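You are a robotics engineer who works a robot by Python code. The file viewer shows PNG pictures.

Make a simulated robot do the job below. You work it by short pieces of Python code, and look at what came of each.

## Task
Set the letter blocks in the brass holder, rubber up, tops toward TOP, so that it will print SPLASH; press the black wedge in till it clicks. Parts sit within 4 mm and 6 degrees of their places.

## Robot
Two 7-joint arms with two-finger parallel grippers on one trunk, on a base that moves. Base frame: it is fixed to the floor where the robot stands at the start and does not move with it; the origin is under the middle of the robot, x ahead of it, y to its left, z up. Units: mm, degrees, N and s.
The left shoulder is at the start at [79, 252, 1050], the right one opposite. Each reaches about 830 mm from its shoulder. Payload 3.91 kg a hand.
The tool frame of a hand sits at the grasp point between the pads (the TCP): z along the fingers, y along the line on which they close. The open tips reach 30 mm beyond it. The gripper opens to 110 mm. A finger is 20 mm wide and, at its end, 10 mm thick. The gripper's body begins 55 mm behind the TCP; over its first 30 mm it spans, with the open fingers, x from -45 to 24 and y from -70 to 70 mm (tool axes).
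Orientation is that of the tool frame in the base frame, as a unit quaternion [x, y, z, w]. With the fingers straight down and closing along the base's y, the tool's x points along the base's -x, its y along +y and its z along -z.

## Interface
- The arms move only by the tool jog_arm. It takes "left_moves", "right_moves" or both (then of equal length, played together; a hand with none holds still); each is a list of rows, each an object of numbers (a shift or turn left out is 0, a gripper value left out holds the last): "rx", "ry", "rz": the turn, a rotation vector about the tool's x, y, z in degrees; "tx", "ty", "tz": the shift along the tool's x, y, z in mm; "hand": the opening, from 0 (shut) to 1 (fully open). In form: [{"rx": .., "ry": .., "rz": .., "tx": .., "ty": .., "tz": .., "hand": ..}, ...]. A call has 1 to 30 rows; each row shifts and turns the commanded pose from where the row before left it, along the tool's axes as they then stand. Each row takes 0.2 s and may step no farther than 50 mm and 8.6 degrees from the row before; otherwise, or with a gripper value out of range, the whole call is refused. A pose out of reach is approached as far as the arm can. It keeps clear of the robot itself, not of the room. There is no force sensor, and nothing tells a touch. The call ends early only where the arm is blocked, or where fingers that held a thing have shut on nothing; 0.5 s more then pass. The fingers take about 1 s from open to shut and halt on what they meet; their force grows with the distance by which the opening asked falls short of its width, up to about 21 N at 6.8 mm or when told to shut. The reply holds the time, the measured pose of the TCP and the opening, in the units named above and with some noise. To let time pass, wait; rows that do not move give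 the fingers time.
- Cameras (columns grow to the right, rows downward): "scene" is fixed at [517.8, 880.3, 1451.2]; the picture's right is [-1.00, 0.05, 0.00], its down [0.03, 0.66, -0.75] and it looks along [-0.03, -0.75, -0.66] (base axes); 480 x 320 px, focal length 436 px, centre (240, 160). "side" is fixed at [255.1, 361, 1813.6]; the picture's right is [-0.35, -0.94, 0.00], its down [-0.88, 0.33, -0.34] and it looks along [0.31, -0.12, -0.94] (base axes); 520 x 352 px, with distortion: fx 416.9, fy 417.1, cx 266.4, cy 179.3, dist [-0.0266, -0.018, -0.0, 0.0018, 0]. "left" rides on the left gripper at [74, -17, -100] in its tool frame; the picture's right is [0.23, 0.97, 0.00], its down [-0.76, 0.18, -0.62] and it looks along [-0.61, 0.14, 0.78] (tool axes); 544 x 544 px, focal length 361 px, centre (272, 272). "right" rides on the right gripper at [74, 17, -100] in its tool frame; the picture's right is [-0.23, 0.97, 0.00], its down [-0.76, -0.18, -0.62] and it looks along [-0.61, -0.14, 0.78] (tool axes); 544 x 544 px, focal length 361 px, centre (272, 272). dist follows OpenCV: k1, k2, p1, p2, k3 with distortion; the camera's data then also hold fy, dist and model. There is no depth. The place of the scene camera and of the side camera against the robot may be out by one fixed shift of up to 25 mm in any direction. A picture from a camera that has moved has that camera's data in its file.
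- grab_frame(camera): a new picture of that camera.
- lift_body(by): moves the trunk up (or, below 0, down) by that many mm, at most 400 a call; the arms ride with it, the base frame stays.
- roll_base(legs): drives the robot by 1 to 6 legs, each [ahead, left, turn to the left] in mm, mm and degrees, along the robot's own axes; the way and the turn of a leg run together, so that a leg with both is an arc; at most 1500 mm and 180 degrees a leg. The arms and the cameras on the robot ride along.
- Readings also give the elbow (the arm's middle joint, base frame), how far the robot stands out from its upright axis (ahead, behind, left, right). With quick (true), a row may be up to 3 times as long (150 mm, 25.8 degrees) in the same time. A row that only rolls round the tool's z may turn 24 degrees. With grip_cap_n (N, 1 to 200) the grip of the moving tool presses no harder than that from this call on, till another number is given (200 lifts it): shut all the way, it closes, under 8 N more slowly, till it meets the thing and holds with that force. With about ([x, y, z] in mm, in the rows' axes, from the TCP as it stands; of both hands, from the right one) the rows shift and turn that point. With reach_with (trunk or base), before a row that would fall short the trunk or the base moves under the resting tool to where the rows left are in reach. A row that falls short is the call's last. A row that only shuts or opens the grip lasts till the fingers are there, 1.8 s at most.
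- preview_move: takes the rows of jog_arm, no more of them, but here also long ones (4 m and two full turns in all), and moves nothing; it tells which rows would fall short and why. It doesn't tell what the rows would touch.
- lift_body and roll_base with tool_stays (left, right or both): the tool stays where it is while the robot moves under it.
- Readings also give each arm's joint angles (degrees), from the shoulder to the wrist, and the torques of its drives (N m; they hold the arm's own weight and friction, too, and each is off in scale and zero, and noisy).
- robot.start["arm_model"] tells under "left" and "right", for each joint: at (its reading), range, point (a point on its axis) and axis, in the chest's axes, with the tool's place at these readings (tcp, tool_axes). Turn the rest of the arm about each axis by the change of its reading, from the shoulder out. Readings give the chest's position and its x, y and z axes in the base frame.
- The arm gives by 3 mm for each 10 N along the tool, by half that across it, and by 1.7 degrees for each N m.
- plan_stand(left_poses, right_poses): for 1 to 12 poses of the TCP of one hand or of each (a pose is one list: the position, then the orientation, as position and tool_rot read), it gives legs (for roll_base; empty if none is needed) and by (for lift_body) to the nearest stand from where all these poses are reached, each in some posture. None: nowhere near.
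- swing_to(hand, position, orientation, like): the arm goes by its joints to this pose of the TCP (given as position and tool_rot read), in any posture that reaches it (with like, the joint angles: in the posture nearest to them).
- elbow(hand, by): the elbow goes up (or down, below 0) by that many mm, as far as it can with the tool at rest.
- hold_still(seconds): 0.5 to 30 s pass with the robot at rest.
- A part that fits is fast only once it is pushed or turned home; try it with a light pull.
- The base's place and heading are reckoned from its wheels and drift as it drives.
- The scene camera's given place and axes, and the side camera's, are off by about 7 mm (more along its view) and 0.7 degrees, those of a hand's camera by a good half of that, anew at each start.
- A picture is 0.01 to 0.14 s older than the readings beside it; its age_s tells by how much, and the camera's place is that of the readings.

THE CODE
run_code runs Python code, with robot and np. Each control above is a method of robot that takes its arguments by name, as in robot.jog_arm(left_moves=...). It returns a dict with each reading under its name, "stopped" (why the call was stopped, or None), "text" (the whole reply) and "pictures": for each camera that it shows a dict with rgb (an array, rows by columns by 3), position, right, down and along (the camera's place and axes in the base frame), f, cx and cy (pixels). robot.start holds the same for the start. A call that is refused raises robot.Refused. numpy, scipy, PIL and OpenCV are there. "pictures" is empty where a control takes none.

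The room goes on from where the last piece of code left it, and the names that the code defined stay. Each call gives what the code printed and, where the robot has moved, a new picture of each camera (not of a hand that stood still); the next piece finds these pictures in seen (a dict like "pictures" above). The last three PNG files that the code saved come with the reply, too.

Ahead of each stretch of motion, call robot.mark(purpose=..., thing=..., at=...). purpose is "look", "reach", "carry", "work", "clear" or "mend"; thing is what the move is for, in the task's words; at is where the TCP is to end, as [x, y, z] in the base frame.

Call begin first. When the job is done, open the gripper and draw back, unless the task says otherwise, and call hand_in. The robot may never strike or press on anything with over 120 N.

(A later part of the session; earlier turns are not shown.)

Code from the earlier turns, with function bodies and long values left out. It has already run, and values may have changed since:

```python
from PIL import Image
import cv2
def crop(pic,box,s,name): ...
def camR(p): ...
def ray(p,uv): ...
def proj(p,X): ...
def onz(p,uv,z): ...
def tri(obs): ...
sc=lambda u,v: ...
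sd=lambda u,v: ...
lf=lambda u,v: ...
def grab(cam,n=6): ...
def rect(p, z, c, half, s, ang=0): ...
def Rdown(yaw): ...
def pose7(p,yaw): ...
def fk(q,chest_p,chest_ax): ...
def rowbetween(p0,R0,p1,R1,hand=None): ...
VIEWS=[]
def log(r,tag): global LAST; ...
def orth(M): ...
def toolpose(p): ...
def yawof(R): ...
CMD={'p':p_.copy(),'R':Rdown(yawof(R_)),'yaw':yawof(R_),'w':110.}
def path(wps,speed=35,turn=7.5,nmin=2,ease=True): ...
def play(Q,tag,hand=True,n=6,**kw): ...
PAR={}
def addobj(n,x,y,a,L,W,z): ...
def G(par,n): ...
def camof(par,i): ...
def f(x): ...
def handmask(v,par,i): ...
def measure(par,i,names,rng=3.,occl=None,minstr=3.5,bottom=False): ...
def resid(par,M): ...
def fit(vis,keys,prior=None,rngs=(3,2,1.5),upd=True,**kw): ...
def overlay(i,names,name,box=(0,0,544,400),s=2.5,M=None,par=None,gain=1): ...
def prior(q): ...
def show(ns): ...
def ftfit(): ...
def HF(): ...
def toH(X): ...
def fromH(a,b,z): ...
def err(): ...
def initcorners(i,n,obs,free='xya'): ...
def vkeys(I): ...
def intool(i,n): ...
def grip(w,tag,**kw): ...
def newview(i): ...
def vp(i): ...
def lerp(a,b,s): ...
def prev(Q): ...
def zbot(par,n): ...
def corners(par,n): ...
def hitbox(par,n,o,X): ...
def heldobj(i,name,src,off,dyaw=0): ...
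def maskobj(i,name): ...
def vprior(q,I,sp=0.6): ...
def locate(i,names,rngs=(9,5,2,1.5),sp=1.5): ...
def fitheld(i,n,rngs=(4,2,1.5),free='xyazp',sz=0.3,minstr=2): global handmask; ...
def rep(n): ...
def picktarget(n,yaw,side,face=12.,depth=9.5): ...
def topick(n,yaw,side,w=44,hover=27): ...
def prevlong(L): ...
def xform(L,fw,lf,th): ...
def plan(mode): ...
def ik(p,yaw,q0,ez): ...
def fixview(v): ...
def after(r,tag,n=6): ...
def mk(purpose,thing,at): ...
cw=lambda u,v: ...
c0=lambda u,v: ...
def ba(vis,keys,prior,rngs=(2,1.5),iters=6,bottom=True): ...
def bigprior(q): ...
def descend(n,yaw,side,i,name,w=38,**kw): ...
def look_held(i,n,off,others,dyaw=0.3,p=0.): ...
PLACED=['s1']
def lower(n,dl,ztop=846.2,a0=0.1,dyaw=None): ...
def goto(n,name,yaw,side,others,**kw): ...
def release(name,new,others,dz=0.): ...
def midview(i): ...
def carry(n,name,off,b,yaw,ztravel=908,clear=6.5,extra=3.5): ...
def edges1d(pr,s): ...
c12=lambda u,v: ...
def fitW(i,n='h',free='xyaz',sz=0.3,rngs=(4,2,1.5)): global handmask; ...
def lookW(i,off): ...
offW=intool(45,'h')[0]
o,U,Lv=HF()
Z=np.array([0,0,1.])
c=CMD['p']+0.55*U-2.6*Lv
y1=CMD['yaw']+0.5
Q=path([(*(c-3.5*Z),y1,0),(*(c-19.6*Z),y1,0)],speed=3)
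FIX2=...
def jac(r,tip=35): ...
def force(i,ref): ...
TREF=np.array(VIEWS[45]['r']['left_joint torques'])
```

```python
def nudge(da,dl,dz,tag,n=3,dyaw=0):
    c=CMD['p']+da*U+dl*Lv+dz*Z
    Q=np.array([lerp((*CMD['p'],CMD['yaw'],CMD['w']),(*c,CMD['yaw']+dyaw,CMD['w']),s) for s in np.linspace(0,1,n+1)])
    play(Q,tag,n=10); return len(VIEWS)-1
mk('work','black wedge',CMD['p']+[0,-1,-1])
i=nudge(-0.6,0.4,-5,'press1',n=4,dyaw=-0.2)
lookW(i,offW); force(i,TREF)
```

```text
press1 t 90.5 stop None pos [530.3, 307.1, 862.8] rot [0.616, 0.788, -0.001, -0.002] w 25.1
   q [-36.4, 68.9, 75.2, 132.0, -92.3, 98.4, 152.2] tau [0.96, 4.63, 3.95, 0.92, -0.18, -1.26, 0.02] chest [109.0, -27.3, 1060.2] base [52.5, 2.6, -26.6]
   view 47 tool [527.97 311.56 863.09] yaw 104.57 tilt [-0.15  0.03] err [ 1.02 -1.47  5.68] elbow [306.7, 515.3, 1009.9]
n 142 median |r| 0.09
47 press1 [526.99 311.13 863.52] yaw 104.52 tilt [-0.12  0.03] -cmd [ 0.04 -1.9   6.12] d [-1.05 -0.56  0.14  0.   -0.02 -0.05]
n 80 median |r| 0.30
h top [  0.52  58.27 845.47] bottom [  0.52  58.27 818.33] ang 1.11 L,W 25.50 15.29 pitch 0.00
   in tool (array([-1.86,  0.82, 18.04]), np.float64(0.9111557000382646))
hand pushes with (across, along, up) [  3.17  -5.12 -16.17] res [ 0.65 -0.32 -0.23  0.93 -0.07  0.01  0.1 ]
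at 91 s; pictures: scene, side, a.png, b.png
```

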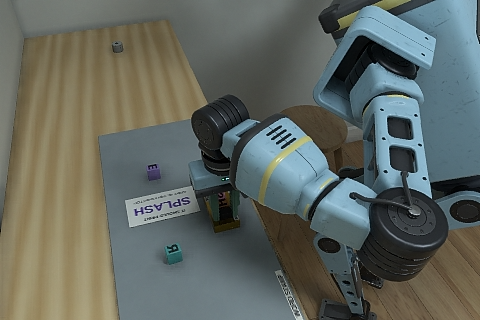

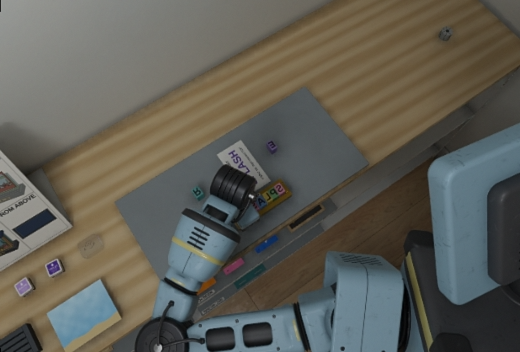

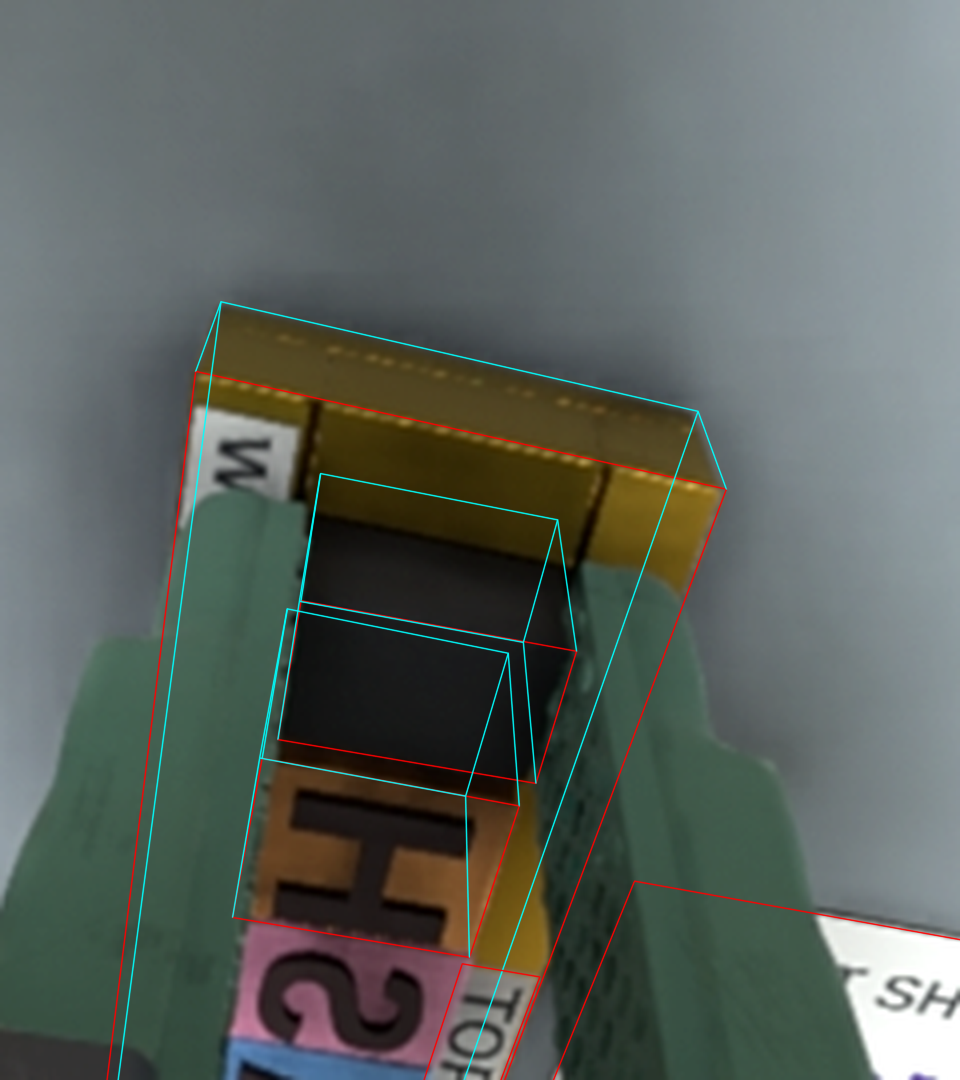

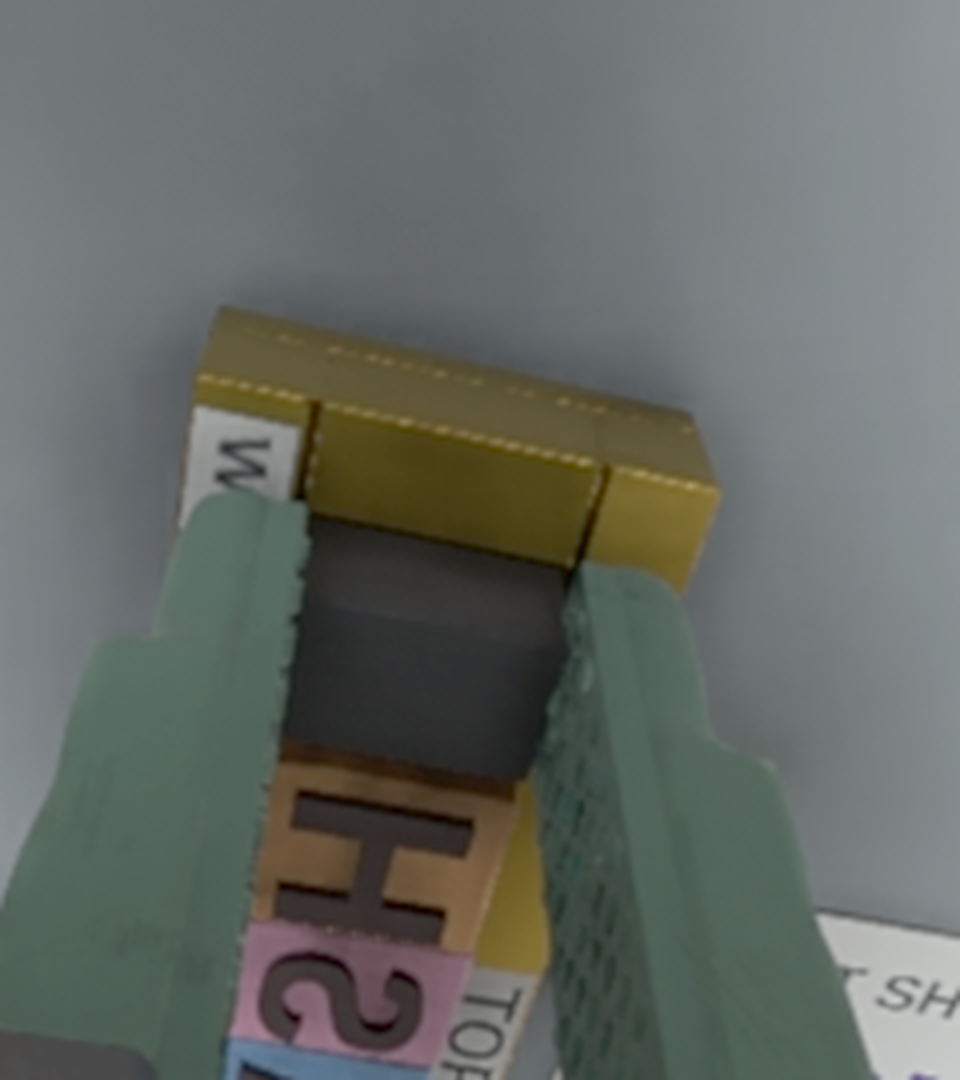

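```python
def shift(i,j,box):
    a=cv2.cvtColor(VIEWS[i]['rgb'],cv2.COLOR_RGB2GRAY).astype(np.float32); b=cv2.cvtColor(VIEWS[j]['rgb'],cv2.COLOR_RGB2GRAY).astype(np.float32)
    x0,y0,x1,y1=box; T=a[y0:y1,x0:x1]; m=14
    r=cv2.matchTemplate(b[y0-m:y1+m,x0-m:x1+m],T,cv2.TM_CCOEFF_NORMED); yy,xx=np.unravel_index(r.argmax(),r.shape)
    W=np.array([[1,0,x0+xx-m],[0,1,y0+yy-m]],np.float32)
    cc,W=cv2.findTransformECC(T,b,W,cv2.MOTION_TRANSLATION,(3,100,1e-5),None,1)
    return np.array([W[0,2]-x0,W[1,2]-y0])
print('mat corner 43->44',shift(43,44,(250,300,295,345)),'mat edge right',shift(43,44,(420,30,480,120)),'edge left',shift(43,44,(20,280,90,308)))
print('wedge 44->45',shift(44,45,(240,200,290,240)),'wedge far edge 45->47',shift(45,47,(238,236,288,250)))
for a,b in [(46,47)]:
    print('holder end',shift(a,b,(212,140,330,180)),'letters',shift(a,b,(228,262,275,320)),'card',shift(a,b,(385,295,500,365)))
def sens(i,X):
    cam=camof(PAR,i); return np.array([proj(cam,X-d)[0]-proj(cam,X)[0] for d in (U,Lv,Z)])
print(sens(43,onz(camof(PAR,43),(450,75),811)),sens(43,onz(camof(PAR,43),(55,300),811)),sens(43,onz(camof(PAR,43),(290,340),811)))
Image.fromarray(np.hstack([np.array(Image.fromarray((255*(VIEWS[k]['rgb']/255.)**0.55).astype(np.uint8)).crop((215,170,325,270)).resize((495,450),Image.LANCZOS)) for k in (43,44,45)])).save('a.png')
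for k in (43,44,45,46,47): 
    r=VIEWS[k]['r']; print(k,fk(np.array(r['left_joint angles']),np.array(r['chest position']),r['chest axes'])[0],r['left_position'],VIEWS[k]['tp'][0])
crop(grab('scene',8),(195,170,265,240),13,'b.png')
```

```text
mat corner 43->44 [ 1.88 -5.55] mat edge right [-1.13 -1.49] edge left [-0.65 -1.84]
wedge 44->45 [-2.93 -1.49] wedge far edge 45->47 [1.56 5.65]
holder end [0.39 1.57] letters [0.46 1.45] card [0.09 0.58]
[[-2.37 -1.12]
 [-1.81  2.99]
 [-1.1  -0.56]] [[-2.   -0.48]
 [ 0.    1.28]
 [ 0.87 -1.28]] [[-1.57 -0.39]
 [-0.64  1.05]
 [-0.07 -1.3 ]]
43 [758.57  95.28 856.39] [757.38 103.18 856.5 ] [757.89 101.26 856.35]
44 [758.61  95.03 858.16] [756.69 102.17 858.2 ] [758.16 102.29 857.05]
45 [529.13 309.91 880.32] [525.68 313.72 880.  ] [528.   313.68 881.8 ]
46 [529.92 308.02 863.04] [528.2  311.34 863.1 ] [527.06 311.32 865.08]
47 [529.69 308.41 862.64] [527.9  311.44 862.8 ] [528.04 311.68 863.37]
at 91 s; pictures: a.png, b.png
```

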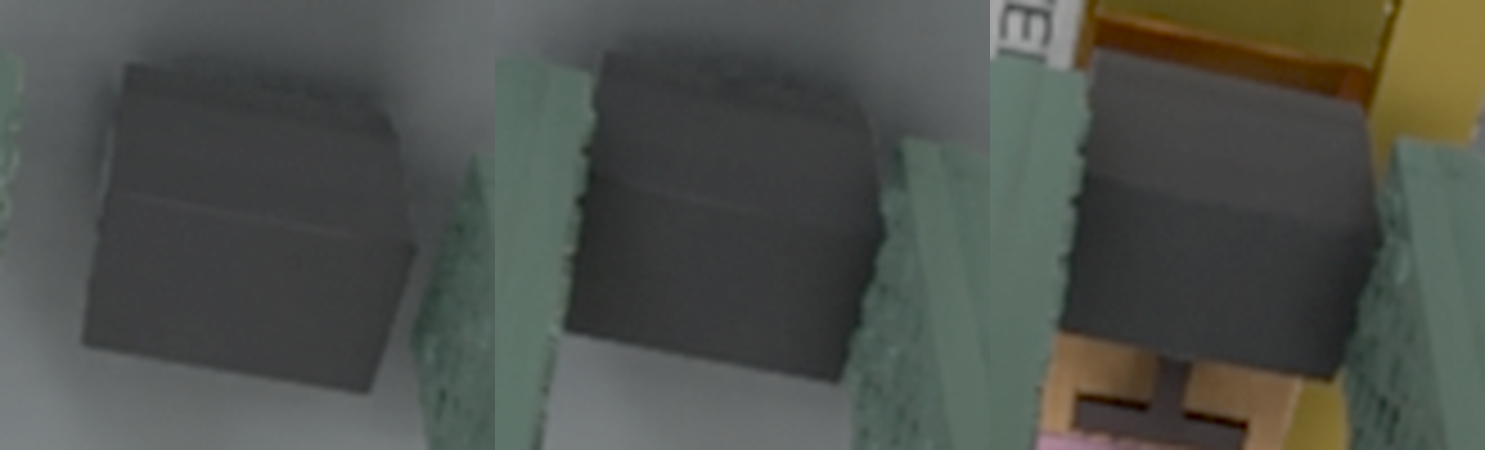

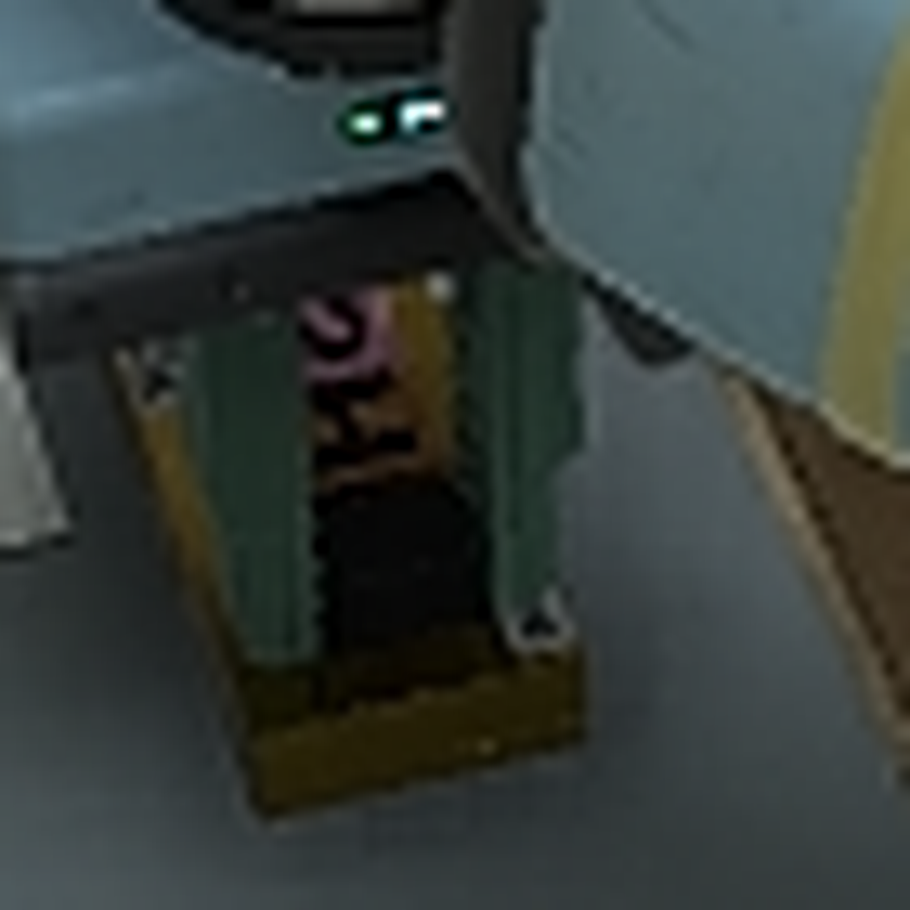

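```python
mk('work','black wedge',[527,311,863])
i=nudge(-0.2,0.4,-3,'press2',n=2)
maskobj(i,'h'); locate(i,['card','R']); force(i,TREF)
print('holder end',shift(47,i,(212,140,330,180)),'letters',shift(47,i,(228,262,275,320)),'card',shift(47,i,(385,295,500,365)))
zc=camof(PAR,i)['tp'][0][2]; ip=i
if LAST['stopped'] is None:
    mk('work','black wedge',[527,311,864])
    i=nudge(0,0,zc+0.5+2.0-CMD['p'][2],'pull',n=5)
    maskobj(i,'h'); locate(i,['card','R']); force(i,TREF)
    print('holder end',shift(ip,i,(212,140,330,180)),'letters',shift(ip,i,(228,262,275,320)),'card',shift(ip,i,(385,295,500,365)))
Image.fromarray(np.hstack([np.array(Image.fromarray((255*(VIEWS[k]['rgb']/255.)**0.6).astype(np.uint8)).crop((200,125,345,335)).resize((435,630),Image.LANCZOS)) for k in (46,ip,i)])).save('a.png')
```

```text
press2 t 91.0 stop None pos [530.1, 307.2, 862.7] rot [0.616, 0.788, 0.002, 0.001] w 25.1
   q [-36.3, 68.7, 75.1, 132.2, -92.6, 98.2, 152.1] tau [-0.9, 3.26, 1.52, 0.74, -0.02, -0.69, -0.09] chest [108.4, -27.8, 1061.4] base [52.5, 2.6, -26.6]
   view 48 tool [527.64 311.47 863.16] yaw 104.55 tilt [ 0.23 -0.06] err [ 0.98 -1.9   8.75] elbow [303.4, 514.9, 1011.5]
n 59 median |r| 0.04
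48 press2 [527.16 311.11 863.21] yaw 104.53 tilt [ 0.23 -0.05] -cmd [ 0.5  -2.26  8.81] d [-0.41 -0.29 -0.4   0.01  0.   -0.02]
hand pushes with (across, along, up) [  1.53  -3.2  -23.32] res [ 0.84 -0.49 -0.27  0.81 -0.06  0.01 -0.01]
holder end [-0.18  0.17] letters [0.12 0.14] card [-0.72 -1.01]
pull t 92.5 stop None pos [530.4, 307.2, 863.3] rot [0.617, 0.787, 0.001, -0.001] w 25.1
   q [-36.0, 68.6, 75.2, 132.4, -92.4, 98.7, 152.2] tau [3.65, 5.19, 9.74, 0.63, -0.17, 0.11, 0.01] chest [110.9, -26.3, 1060.8] base [52.5, 2.6, -26.6]
   view 49 tool [528.26 310.82 863.05] yaw 104.43 tilt [0.21 0.03] err [ 1.6  -2.55 -2.66] elbow [304.9, 515.3, 1010.6]
n 59 median |r| 0.04
49 pull [527.26 311.22 863.63] yaw 104.43 tilt [0.19 0.03] -cmd [ 0.6  -2.15 -2.09] d [-1.26  1.12  0.83  0.    0.02  0.  ]
hand pushes with (across, along, up) [0.47 0.35 6.64] res [-0.18 -0.15  0.05  0.52 -0.04 -0.    0.09]
holder end [-0.16  0.03] letters [-0.18 -0.04] card [-0.18 -0.47]
at 92 s; pictures: scene, side, a.png
```

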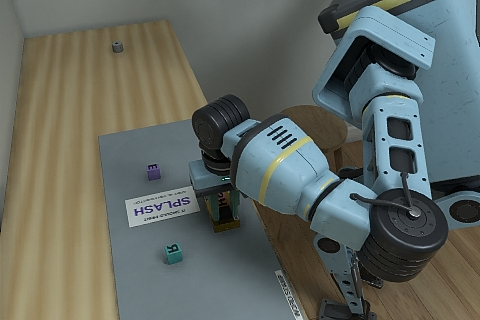

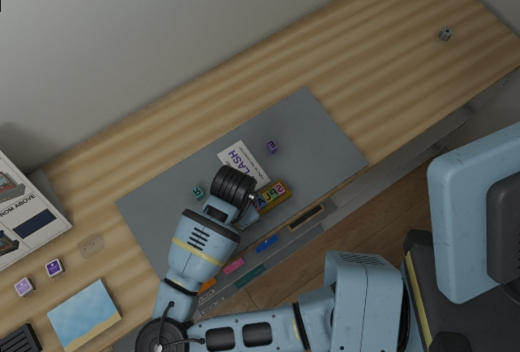

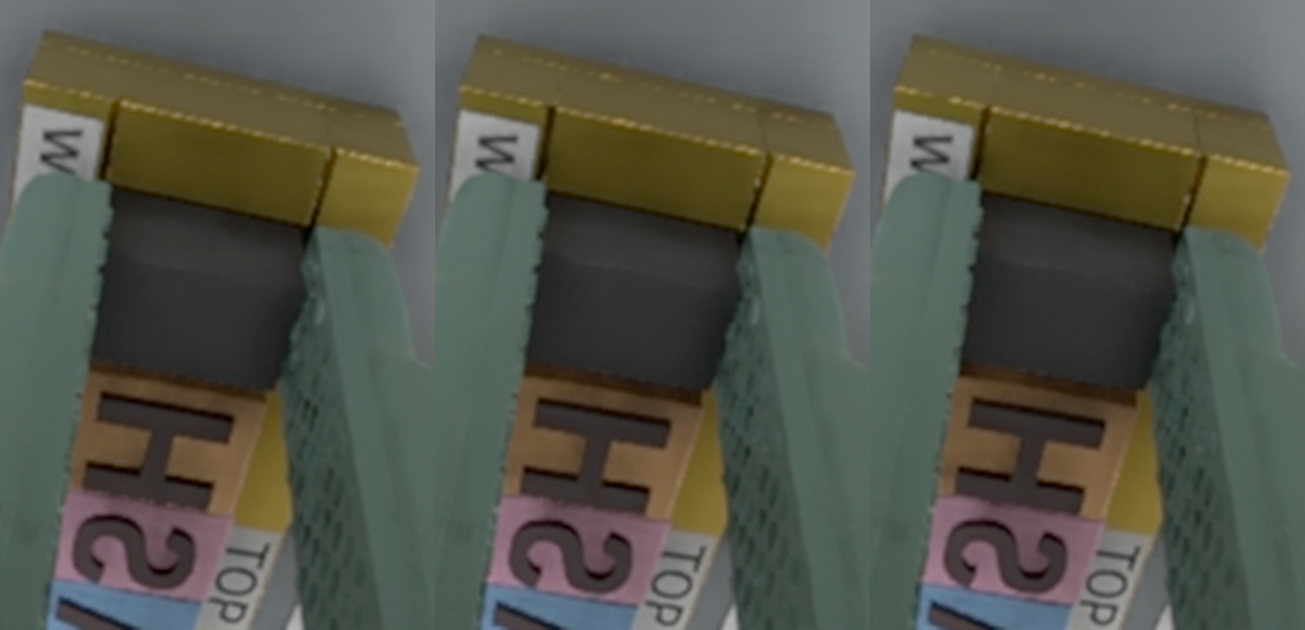

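```python
mk('clear','black wedge',[527,311,866])
v=grip(46,'relW'); i=len(VIEWS)-1
maskobj(i,'h'); locate(i,['card','R']); force(i,TREF)
print('holder end',shift(49,i,(212,140,330,175)),'letters',shift(49,i,(228,262,275,320)),'card',shift(49,i,(420,300,500,365)))
crop({'rgb':(255*(VIEWS[i]['rgb']/255.)**0.6).astype(np.uint8)},(160,100,400,360),4,'a.png')
```

```text
relW t 93.0 stop None pos [530.1, 309.1, 866.6] rot [0.617, 0.787, -0.001, 0.003] w 46.0
   q [-35.8, 68.6, 75.6, 132.1, -91.9, 98.9, 151.9] tau [2.86, 4.33, 7.28, 0.36, 0.04, -0.08, -0.11] chest [110.5, -26.4, 1061.0] base [52.5, 2.6, -26.6]
   view 50 tool [528.12 313.43 866.32] yaw 104.37 tilt [ 0.24 -0.34] err [1.46 0.06 0.61] elbow [304.9, 515.3, 1010.6]
n 79 median |r| 0.04
50 relW [527.66 311.56 866.28] yaw 104.37 tilt [ 0.23 -0.34] -cmd [ 1.   -1.81  0.56] d [-0.9  -1.85  0.23 -0.    0.01 -0.  ]
hand pushes with (across, along, up) [ 0.15 -0.76 -1.54] res [ 0.63 -0.55 -0.14  0.14 -0.01 -0.   -0.03]
holder end [ 0.97 -3.57] letters [ 0.22 -5.17] card [-2.19 -4.03]
at 93 s; pictures: scene, left, side, a.png
```

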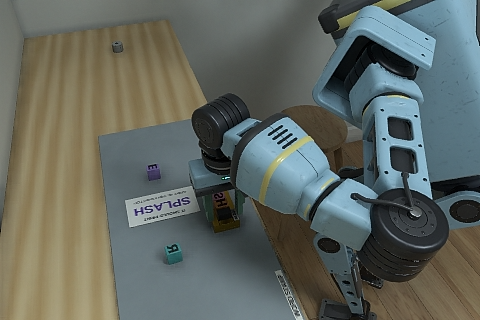

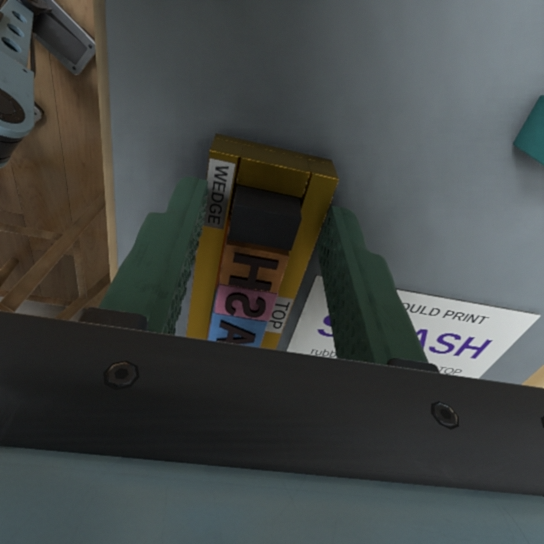

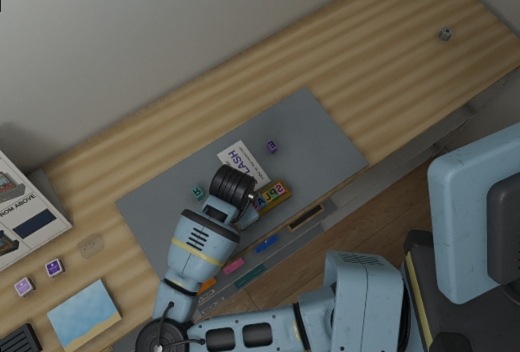

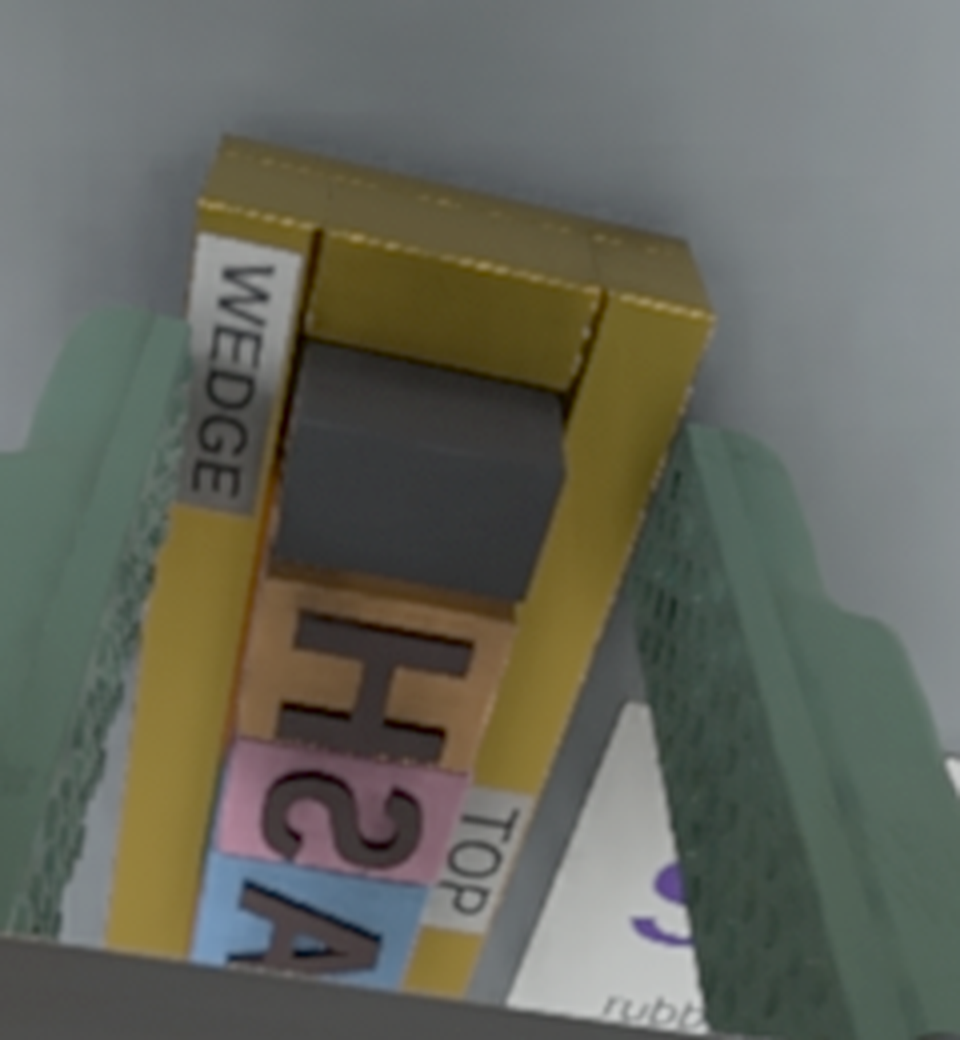

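```python
p0=CMD['p'];y0=CMD['yaw']; end=np.array([500,312,1000.])
Q=path([(p0[0],p0[1],p0[2]+30,y0,56),(*end,y0,110)],speed=25)
if prev(Q):
    mk('clear','brass holder',end); v=play(Q,'clear',n=10); i=len(VIEWS)-1
    midview(i)
    X=fromH(0,57.8,0); addobj('w1',X[0],X[1],PAR['slot.a'],25.5,15.3,844); PAR['w1.h']=27
    m=np.zeros((544,544),bool)
    for n in PLACED+['w1']: maskobj(i,n); m|=VIEWS[i]['mask']
    VIEWS[i]['mask']=m
    locate(i,['card','R','E']); locate(i,['hold','ltop'])
    overlay(i,['hold','card','R','E','w1']+PLACED,'a.png')
    im=rect(camof(PAR,i),846.2,fromH(0,0,0),(90,35),7.5,PAR['slot.a'])
    Image.fromarray(np.vstack([im,im[:,::-1]])).save('b.png')
    crop(grab('scene',8),(170,150,270,250),9,'c.png')
```

```text
every row is in reach
clear t 94.7 stop None pos [504.4, 307.0, 1000.1] rot [0.617, 0.787, -0.004, 0.002] w 109.4
   q [-47.3, 73.4, 112.0, 130.4, -70.2, 115.0, 158.2] tau [2.74, 2.52, 6.58, -1.88, -0.01, 0.05, -0.03] chest [110.5, -26.4, 1060.9] base [52.5, 2.6, -26.6]
   view 51 tool [502.28 310.82 999.79] yaw 104.53 tilt [-0.05 -0.44] err [ 2.28 -1.18 -0.21] elbow [324.7, 513.2, 1046.8]
n 198 median |r| 0.14
51 clear [502.2  309.84 999.38] yaw 104.43 tilt [-0.1  -0.44] -cmd [ 2.2  -2.16 -0.62] d [-0.36 -0.67 -0.11 -0.    0.05 -0.1 ]
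n 130 median |r| 0.17
51 clear [ 501.26  309.77 1000.  ] yaw 104.59 tilt [-0.06 -0.47] -cmd [ 1.26 -2.23  0.  ] d [-1.3  -0.75  0.51 -0.02  0.01  0.06]
at 95 s; pictures: scene, left, side, a.png, b.png, c.png
```

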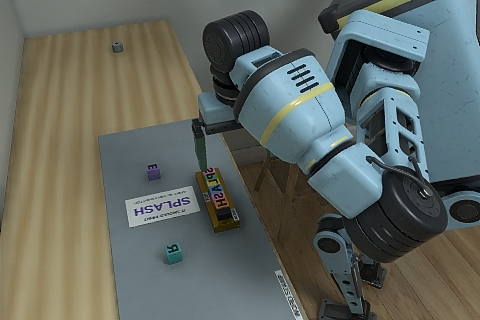

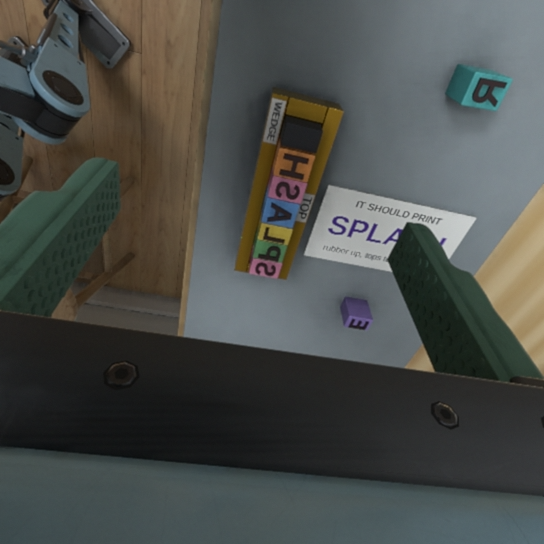

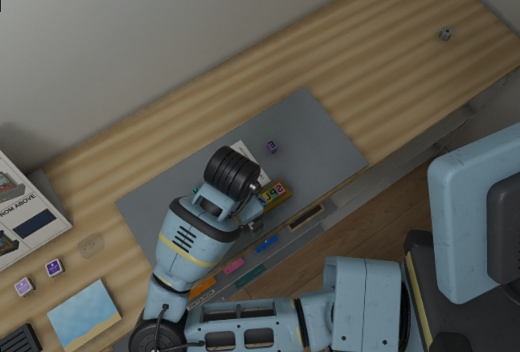

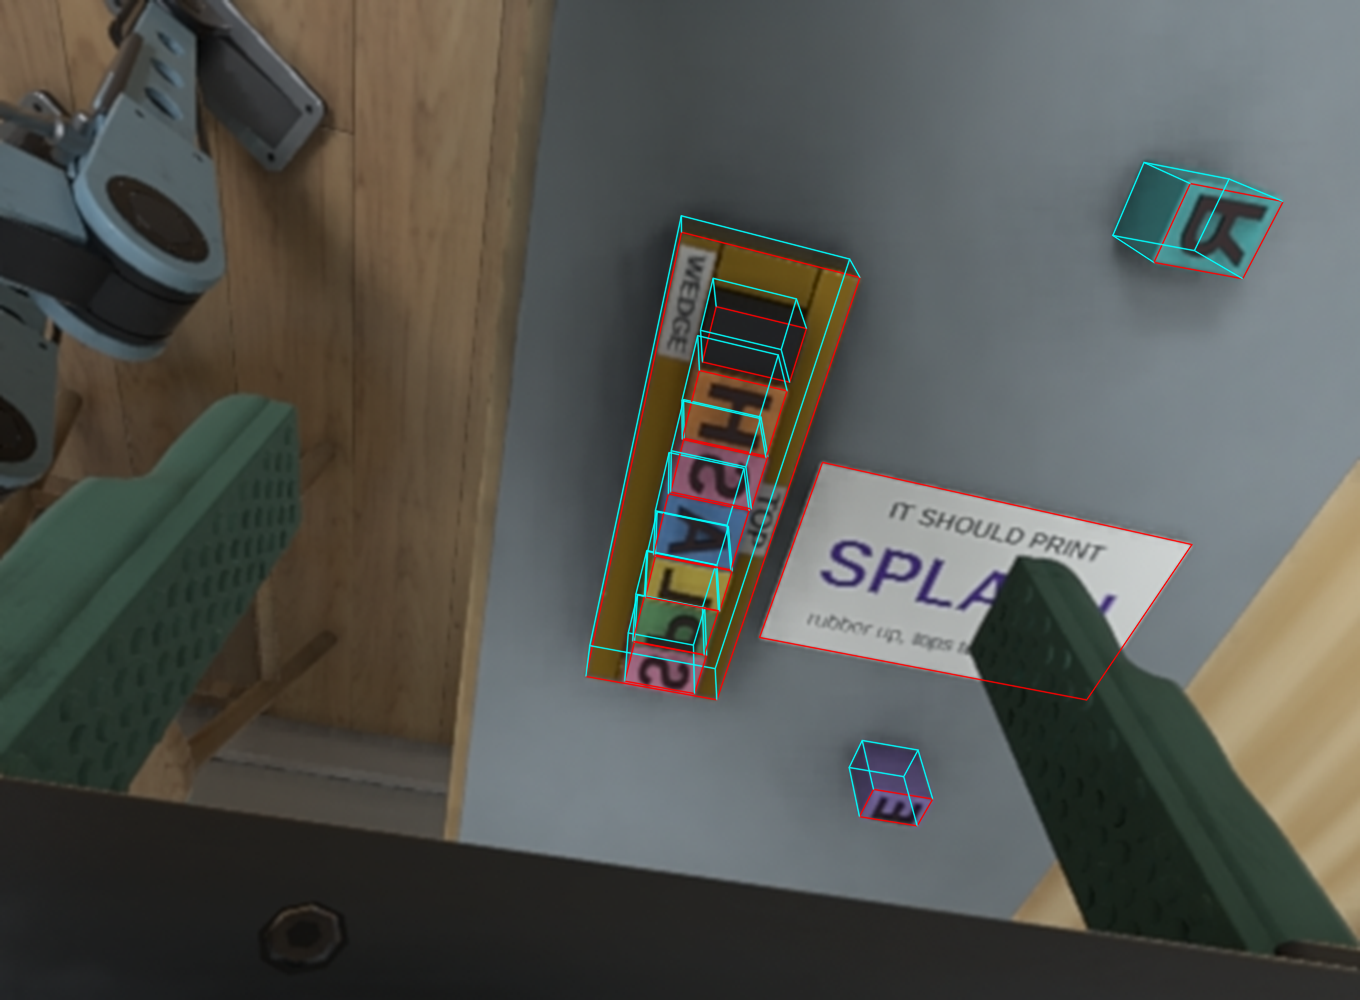

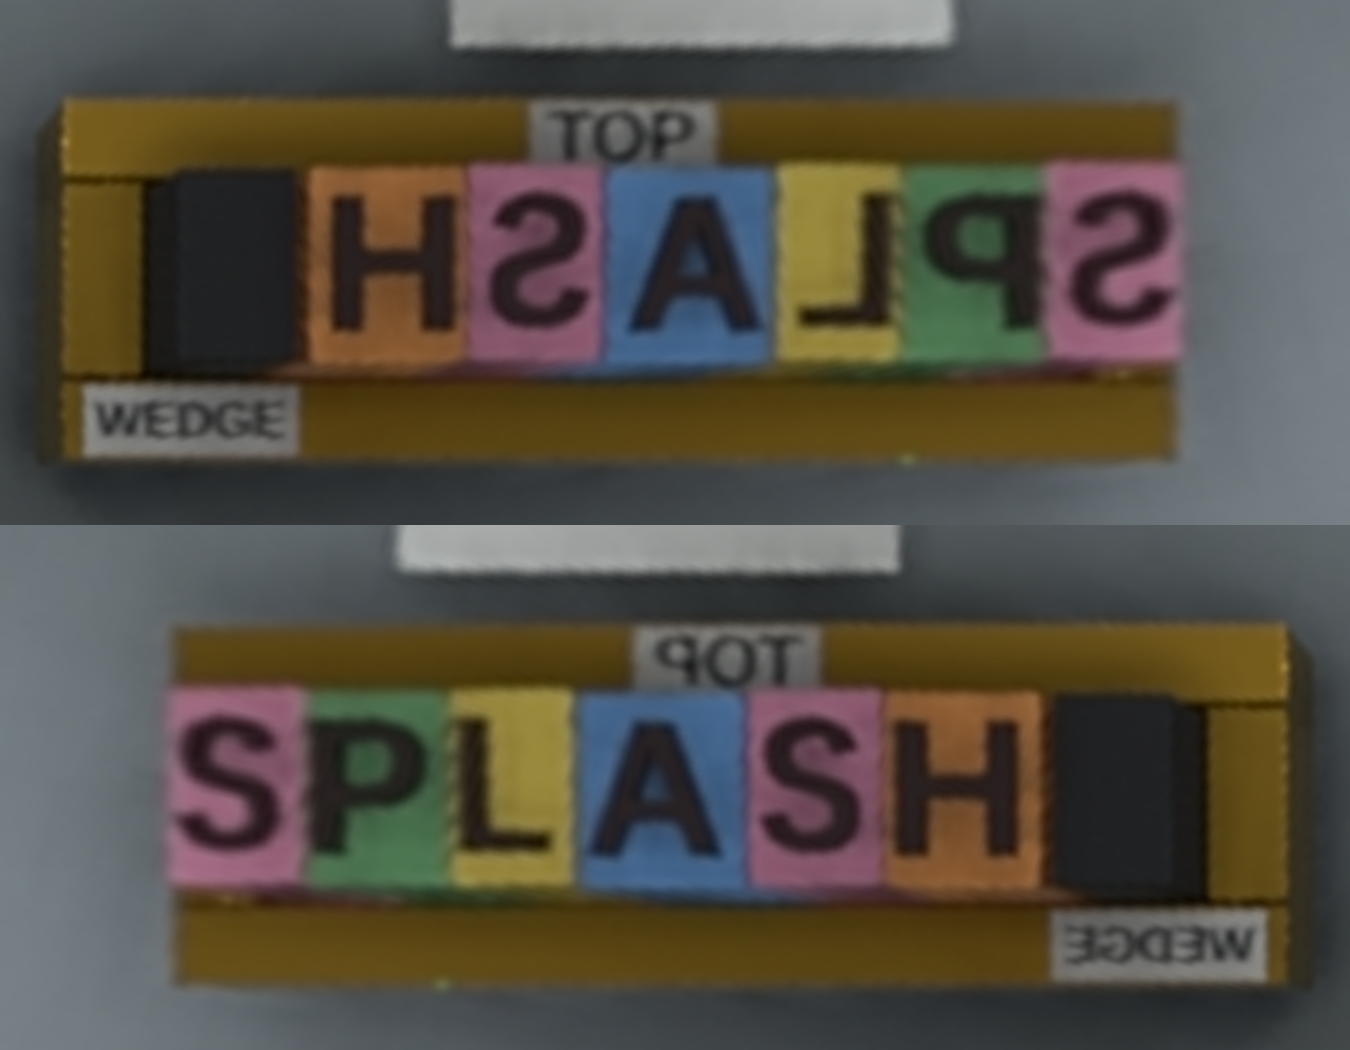

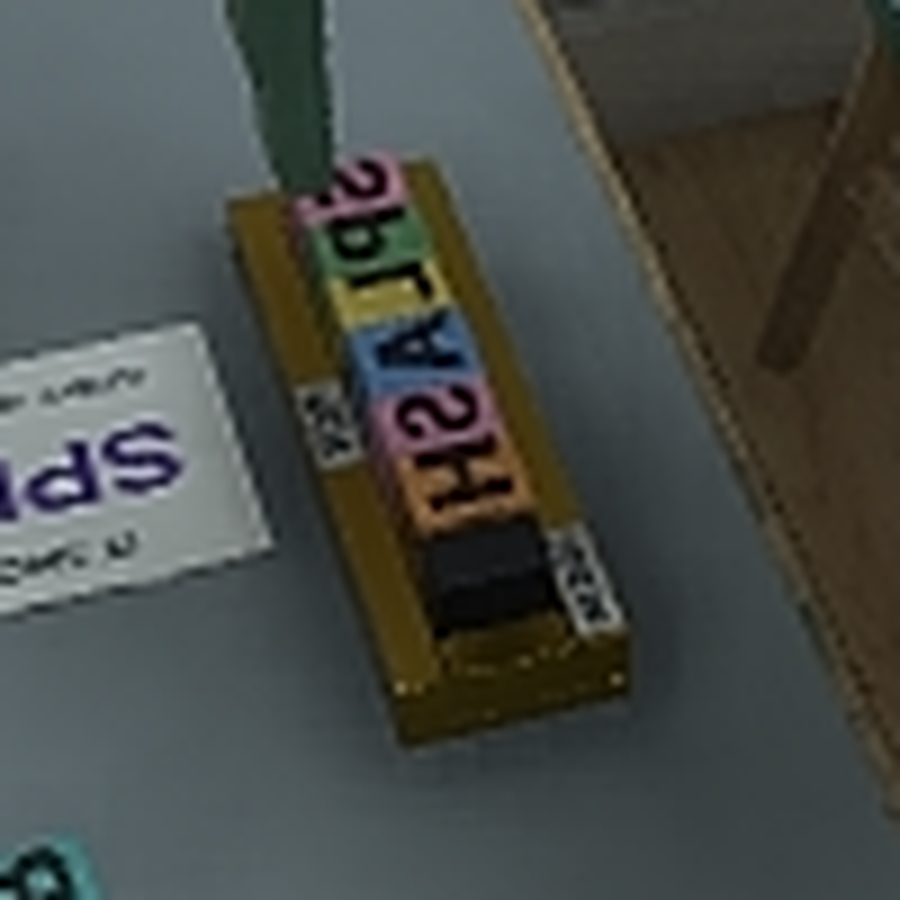

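Request:
hand_in()

```text
Handed in.
```

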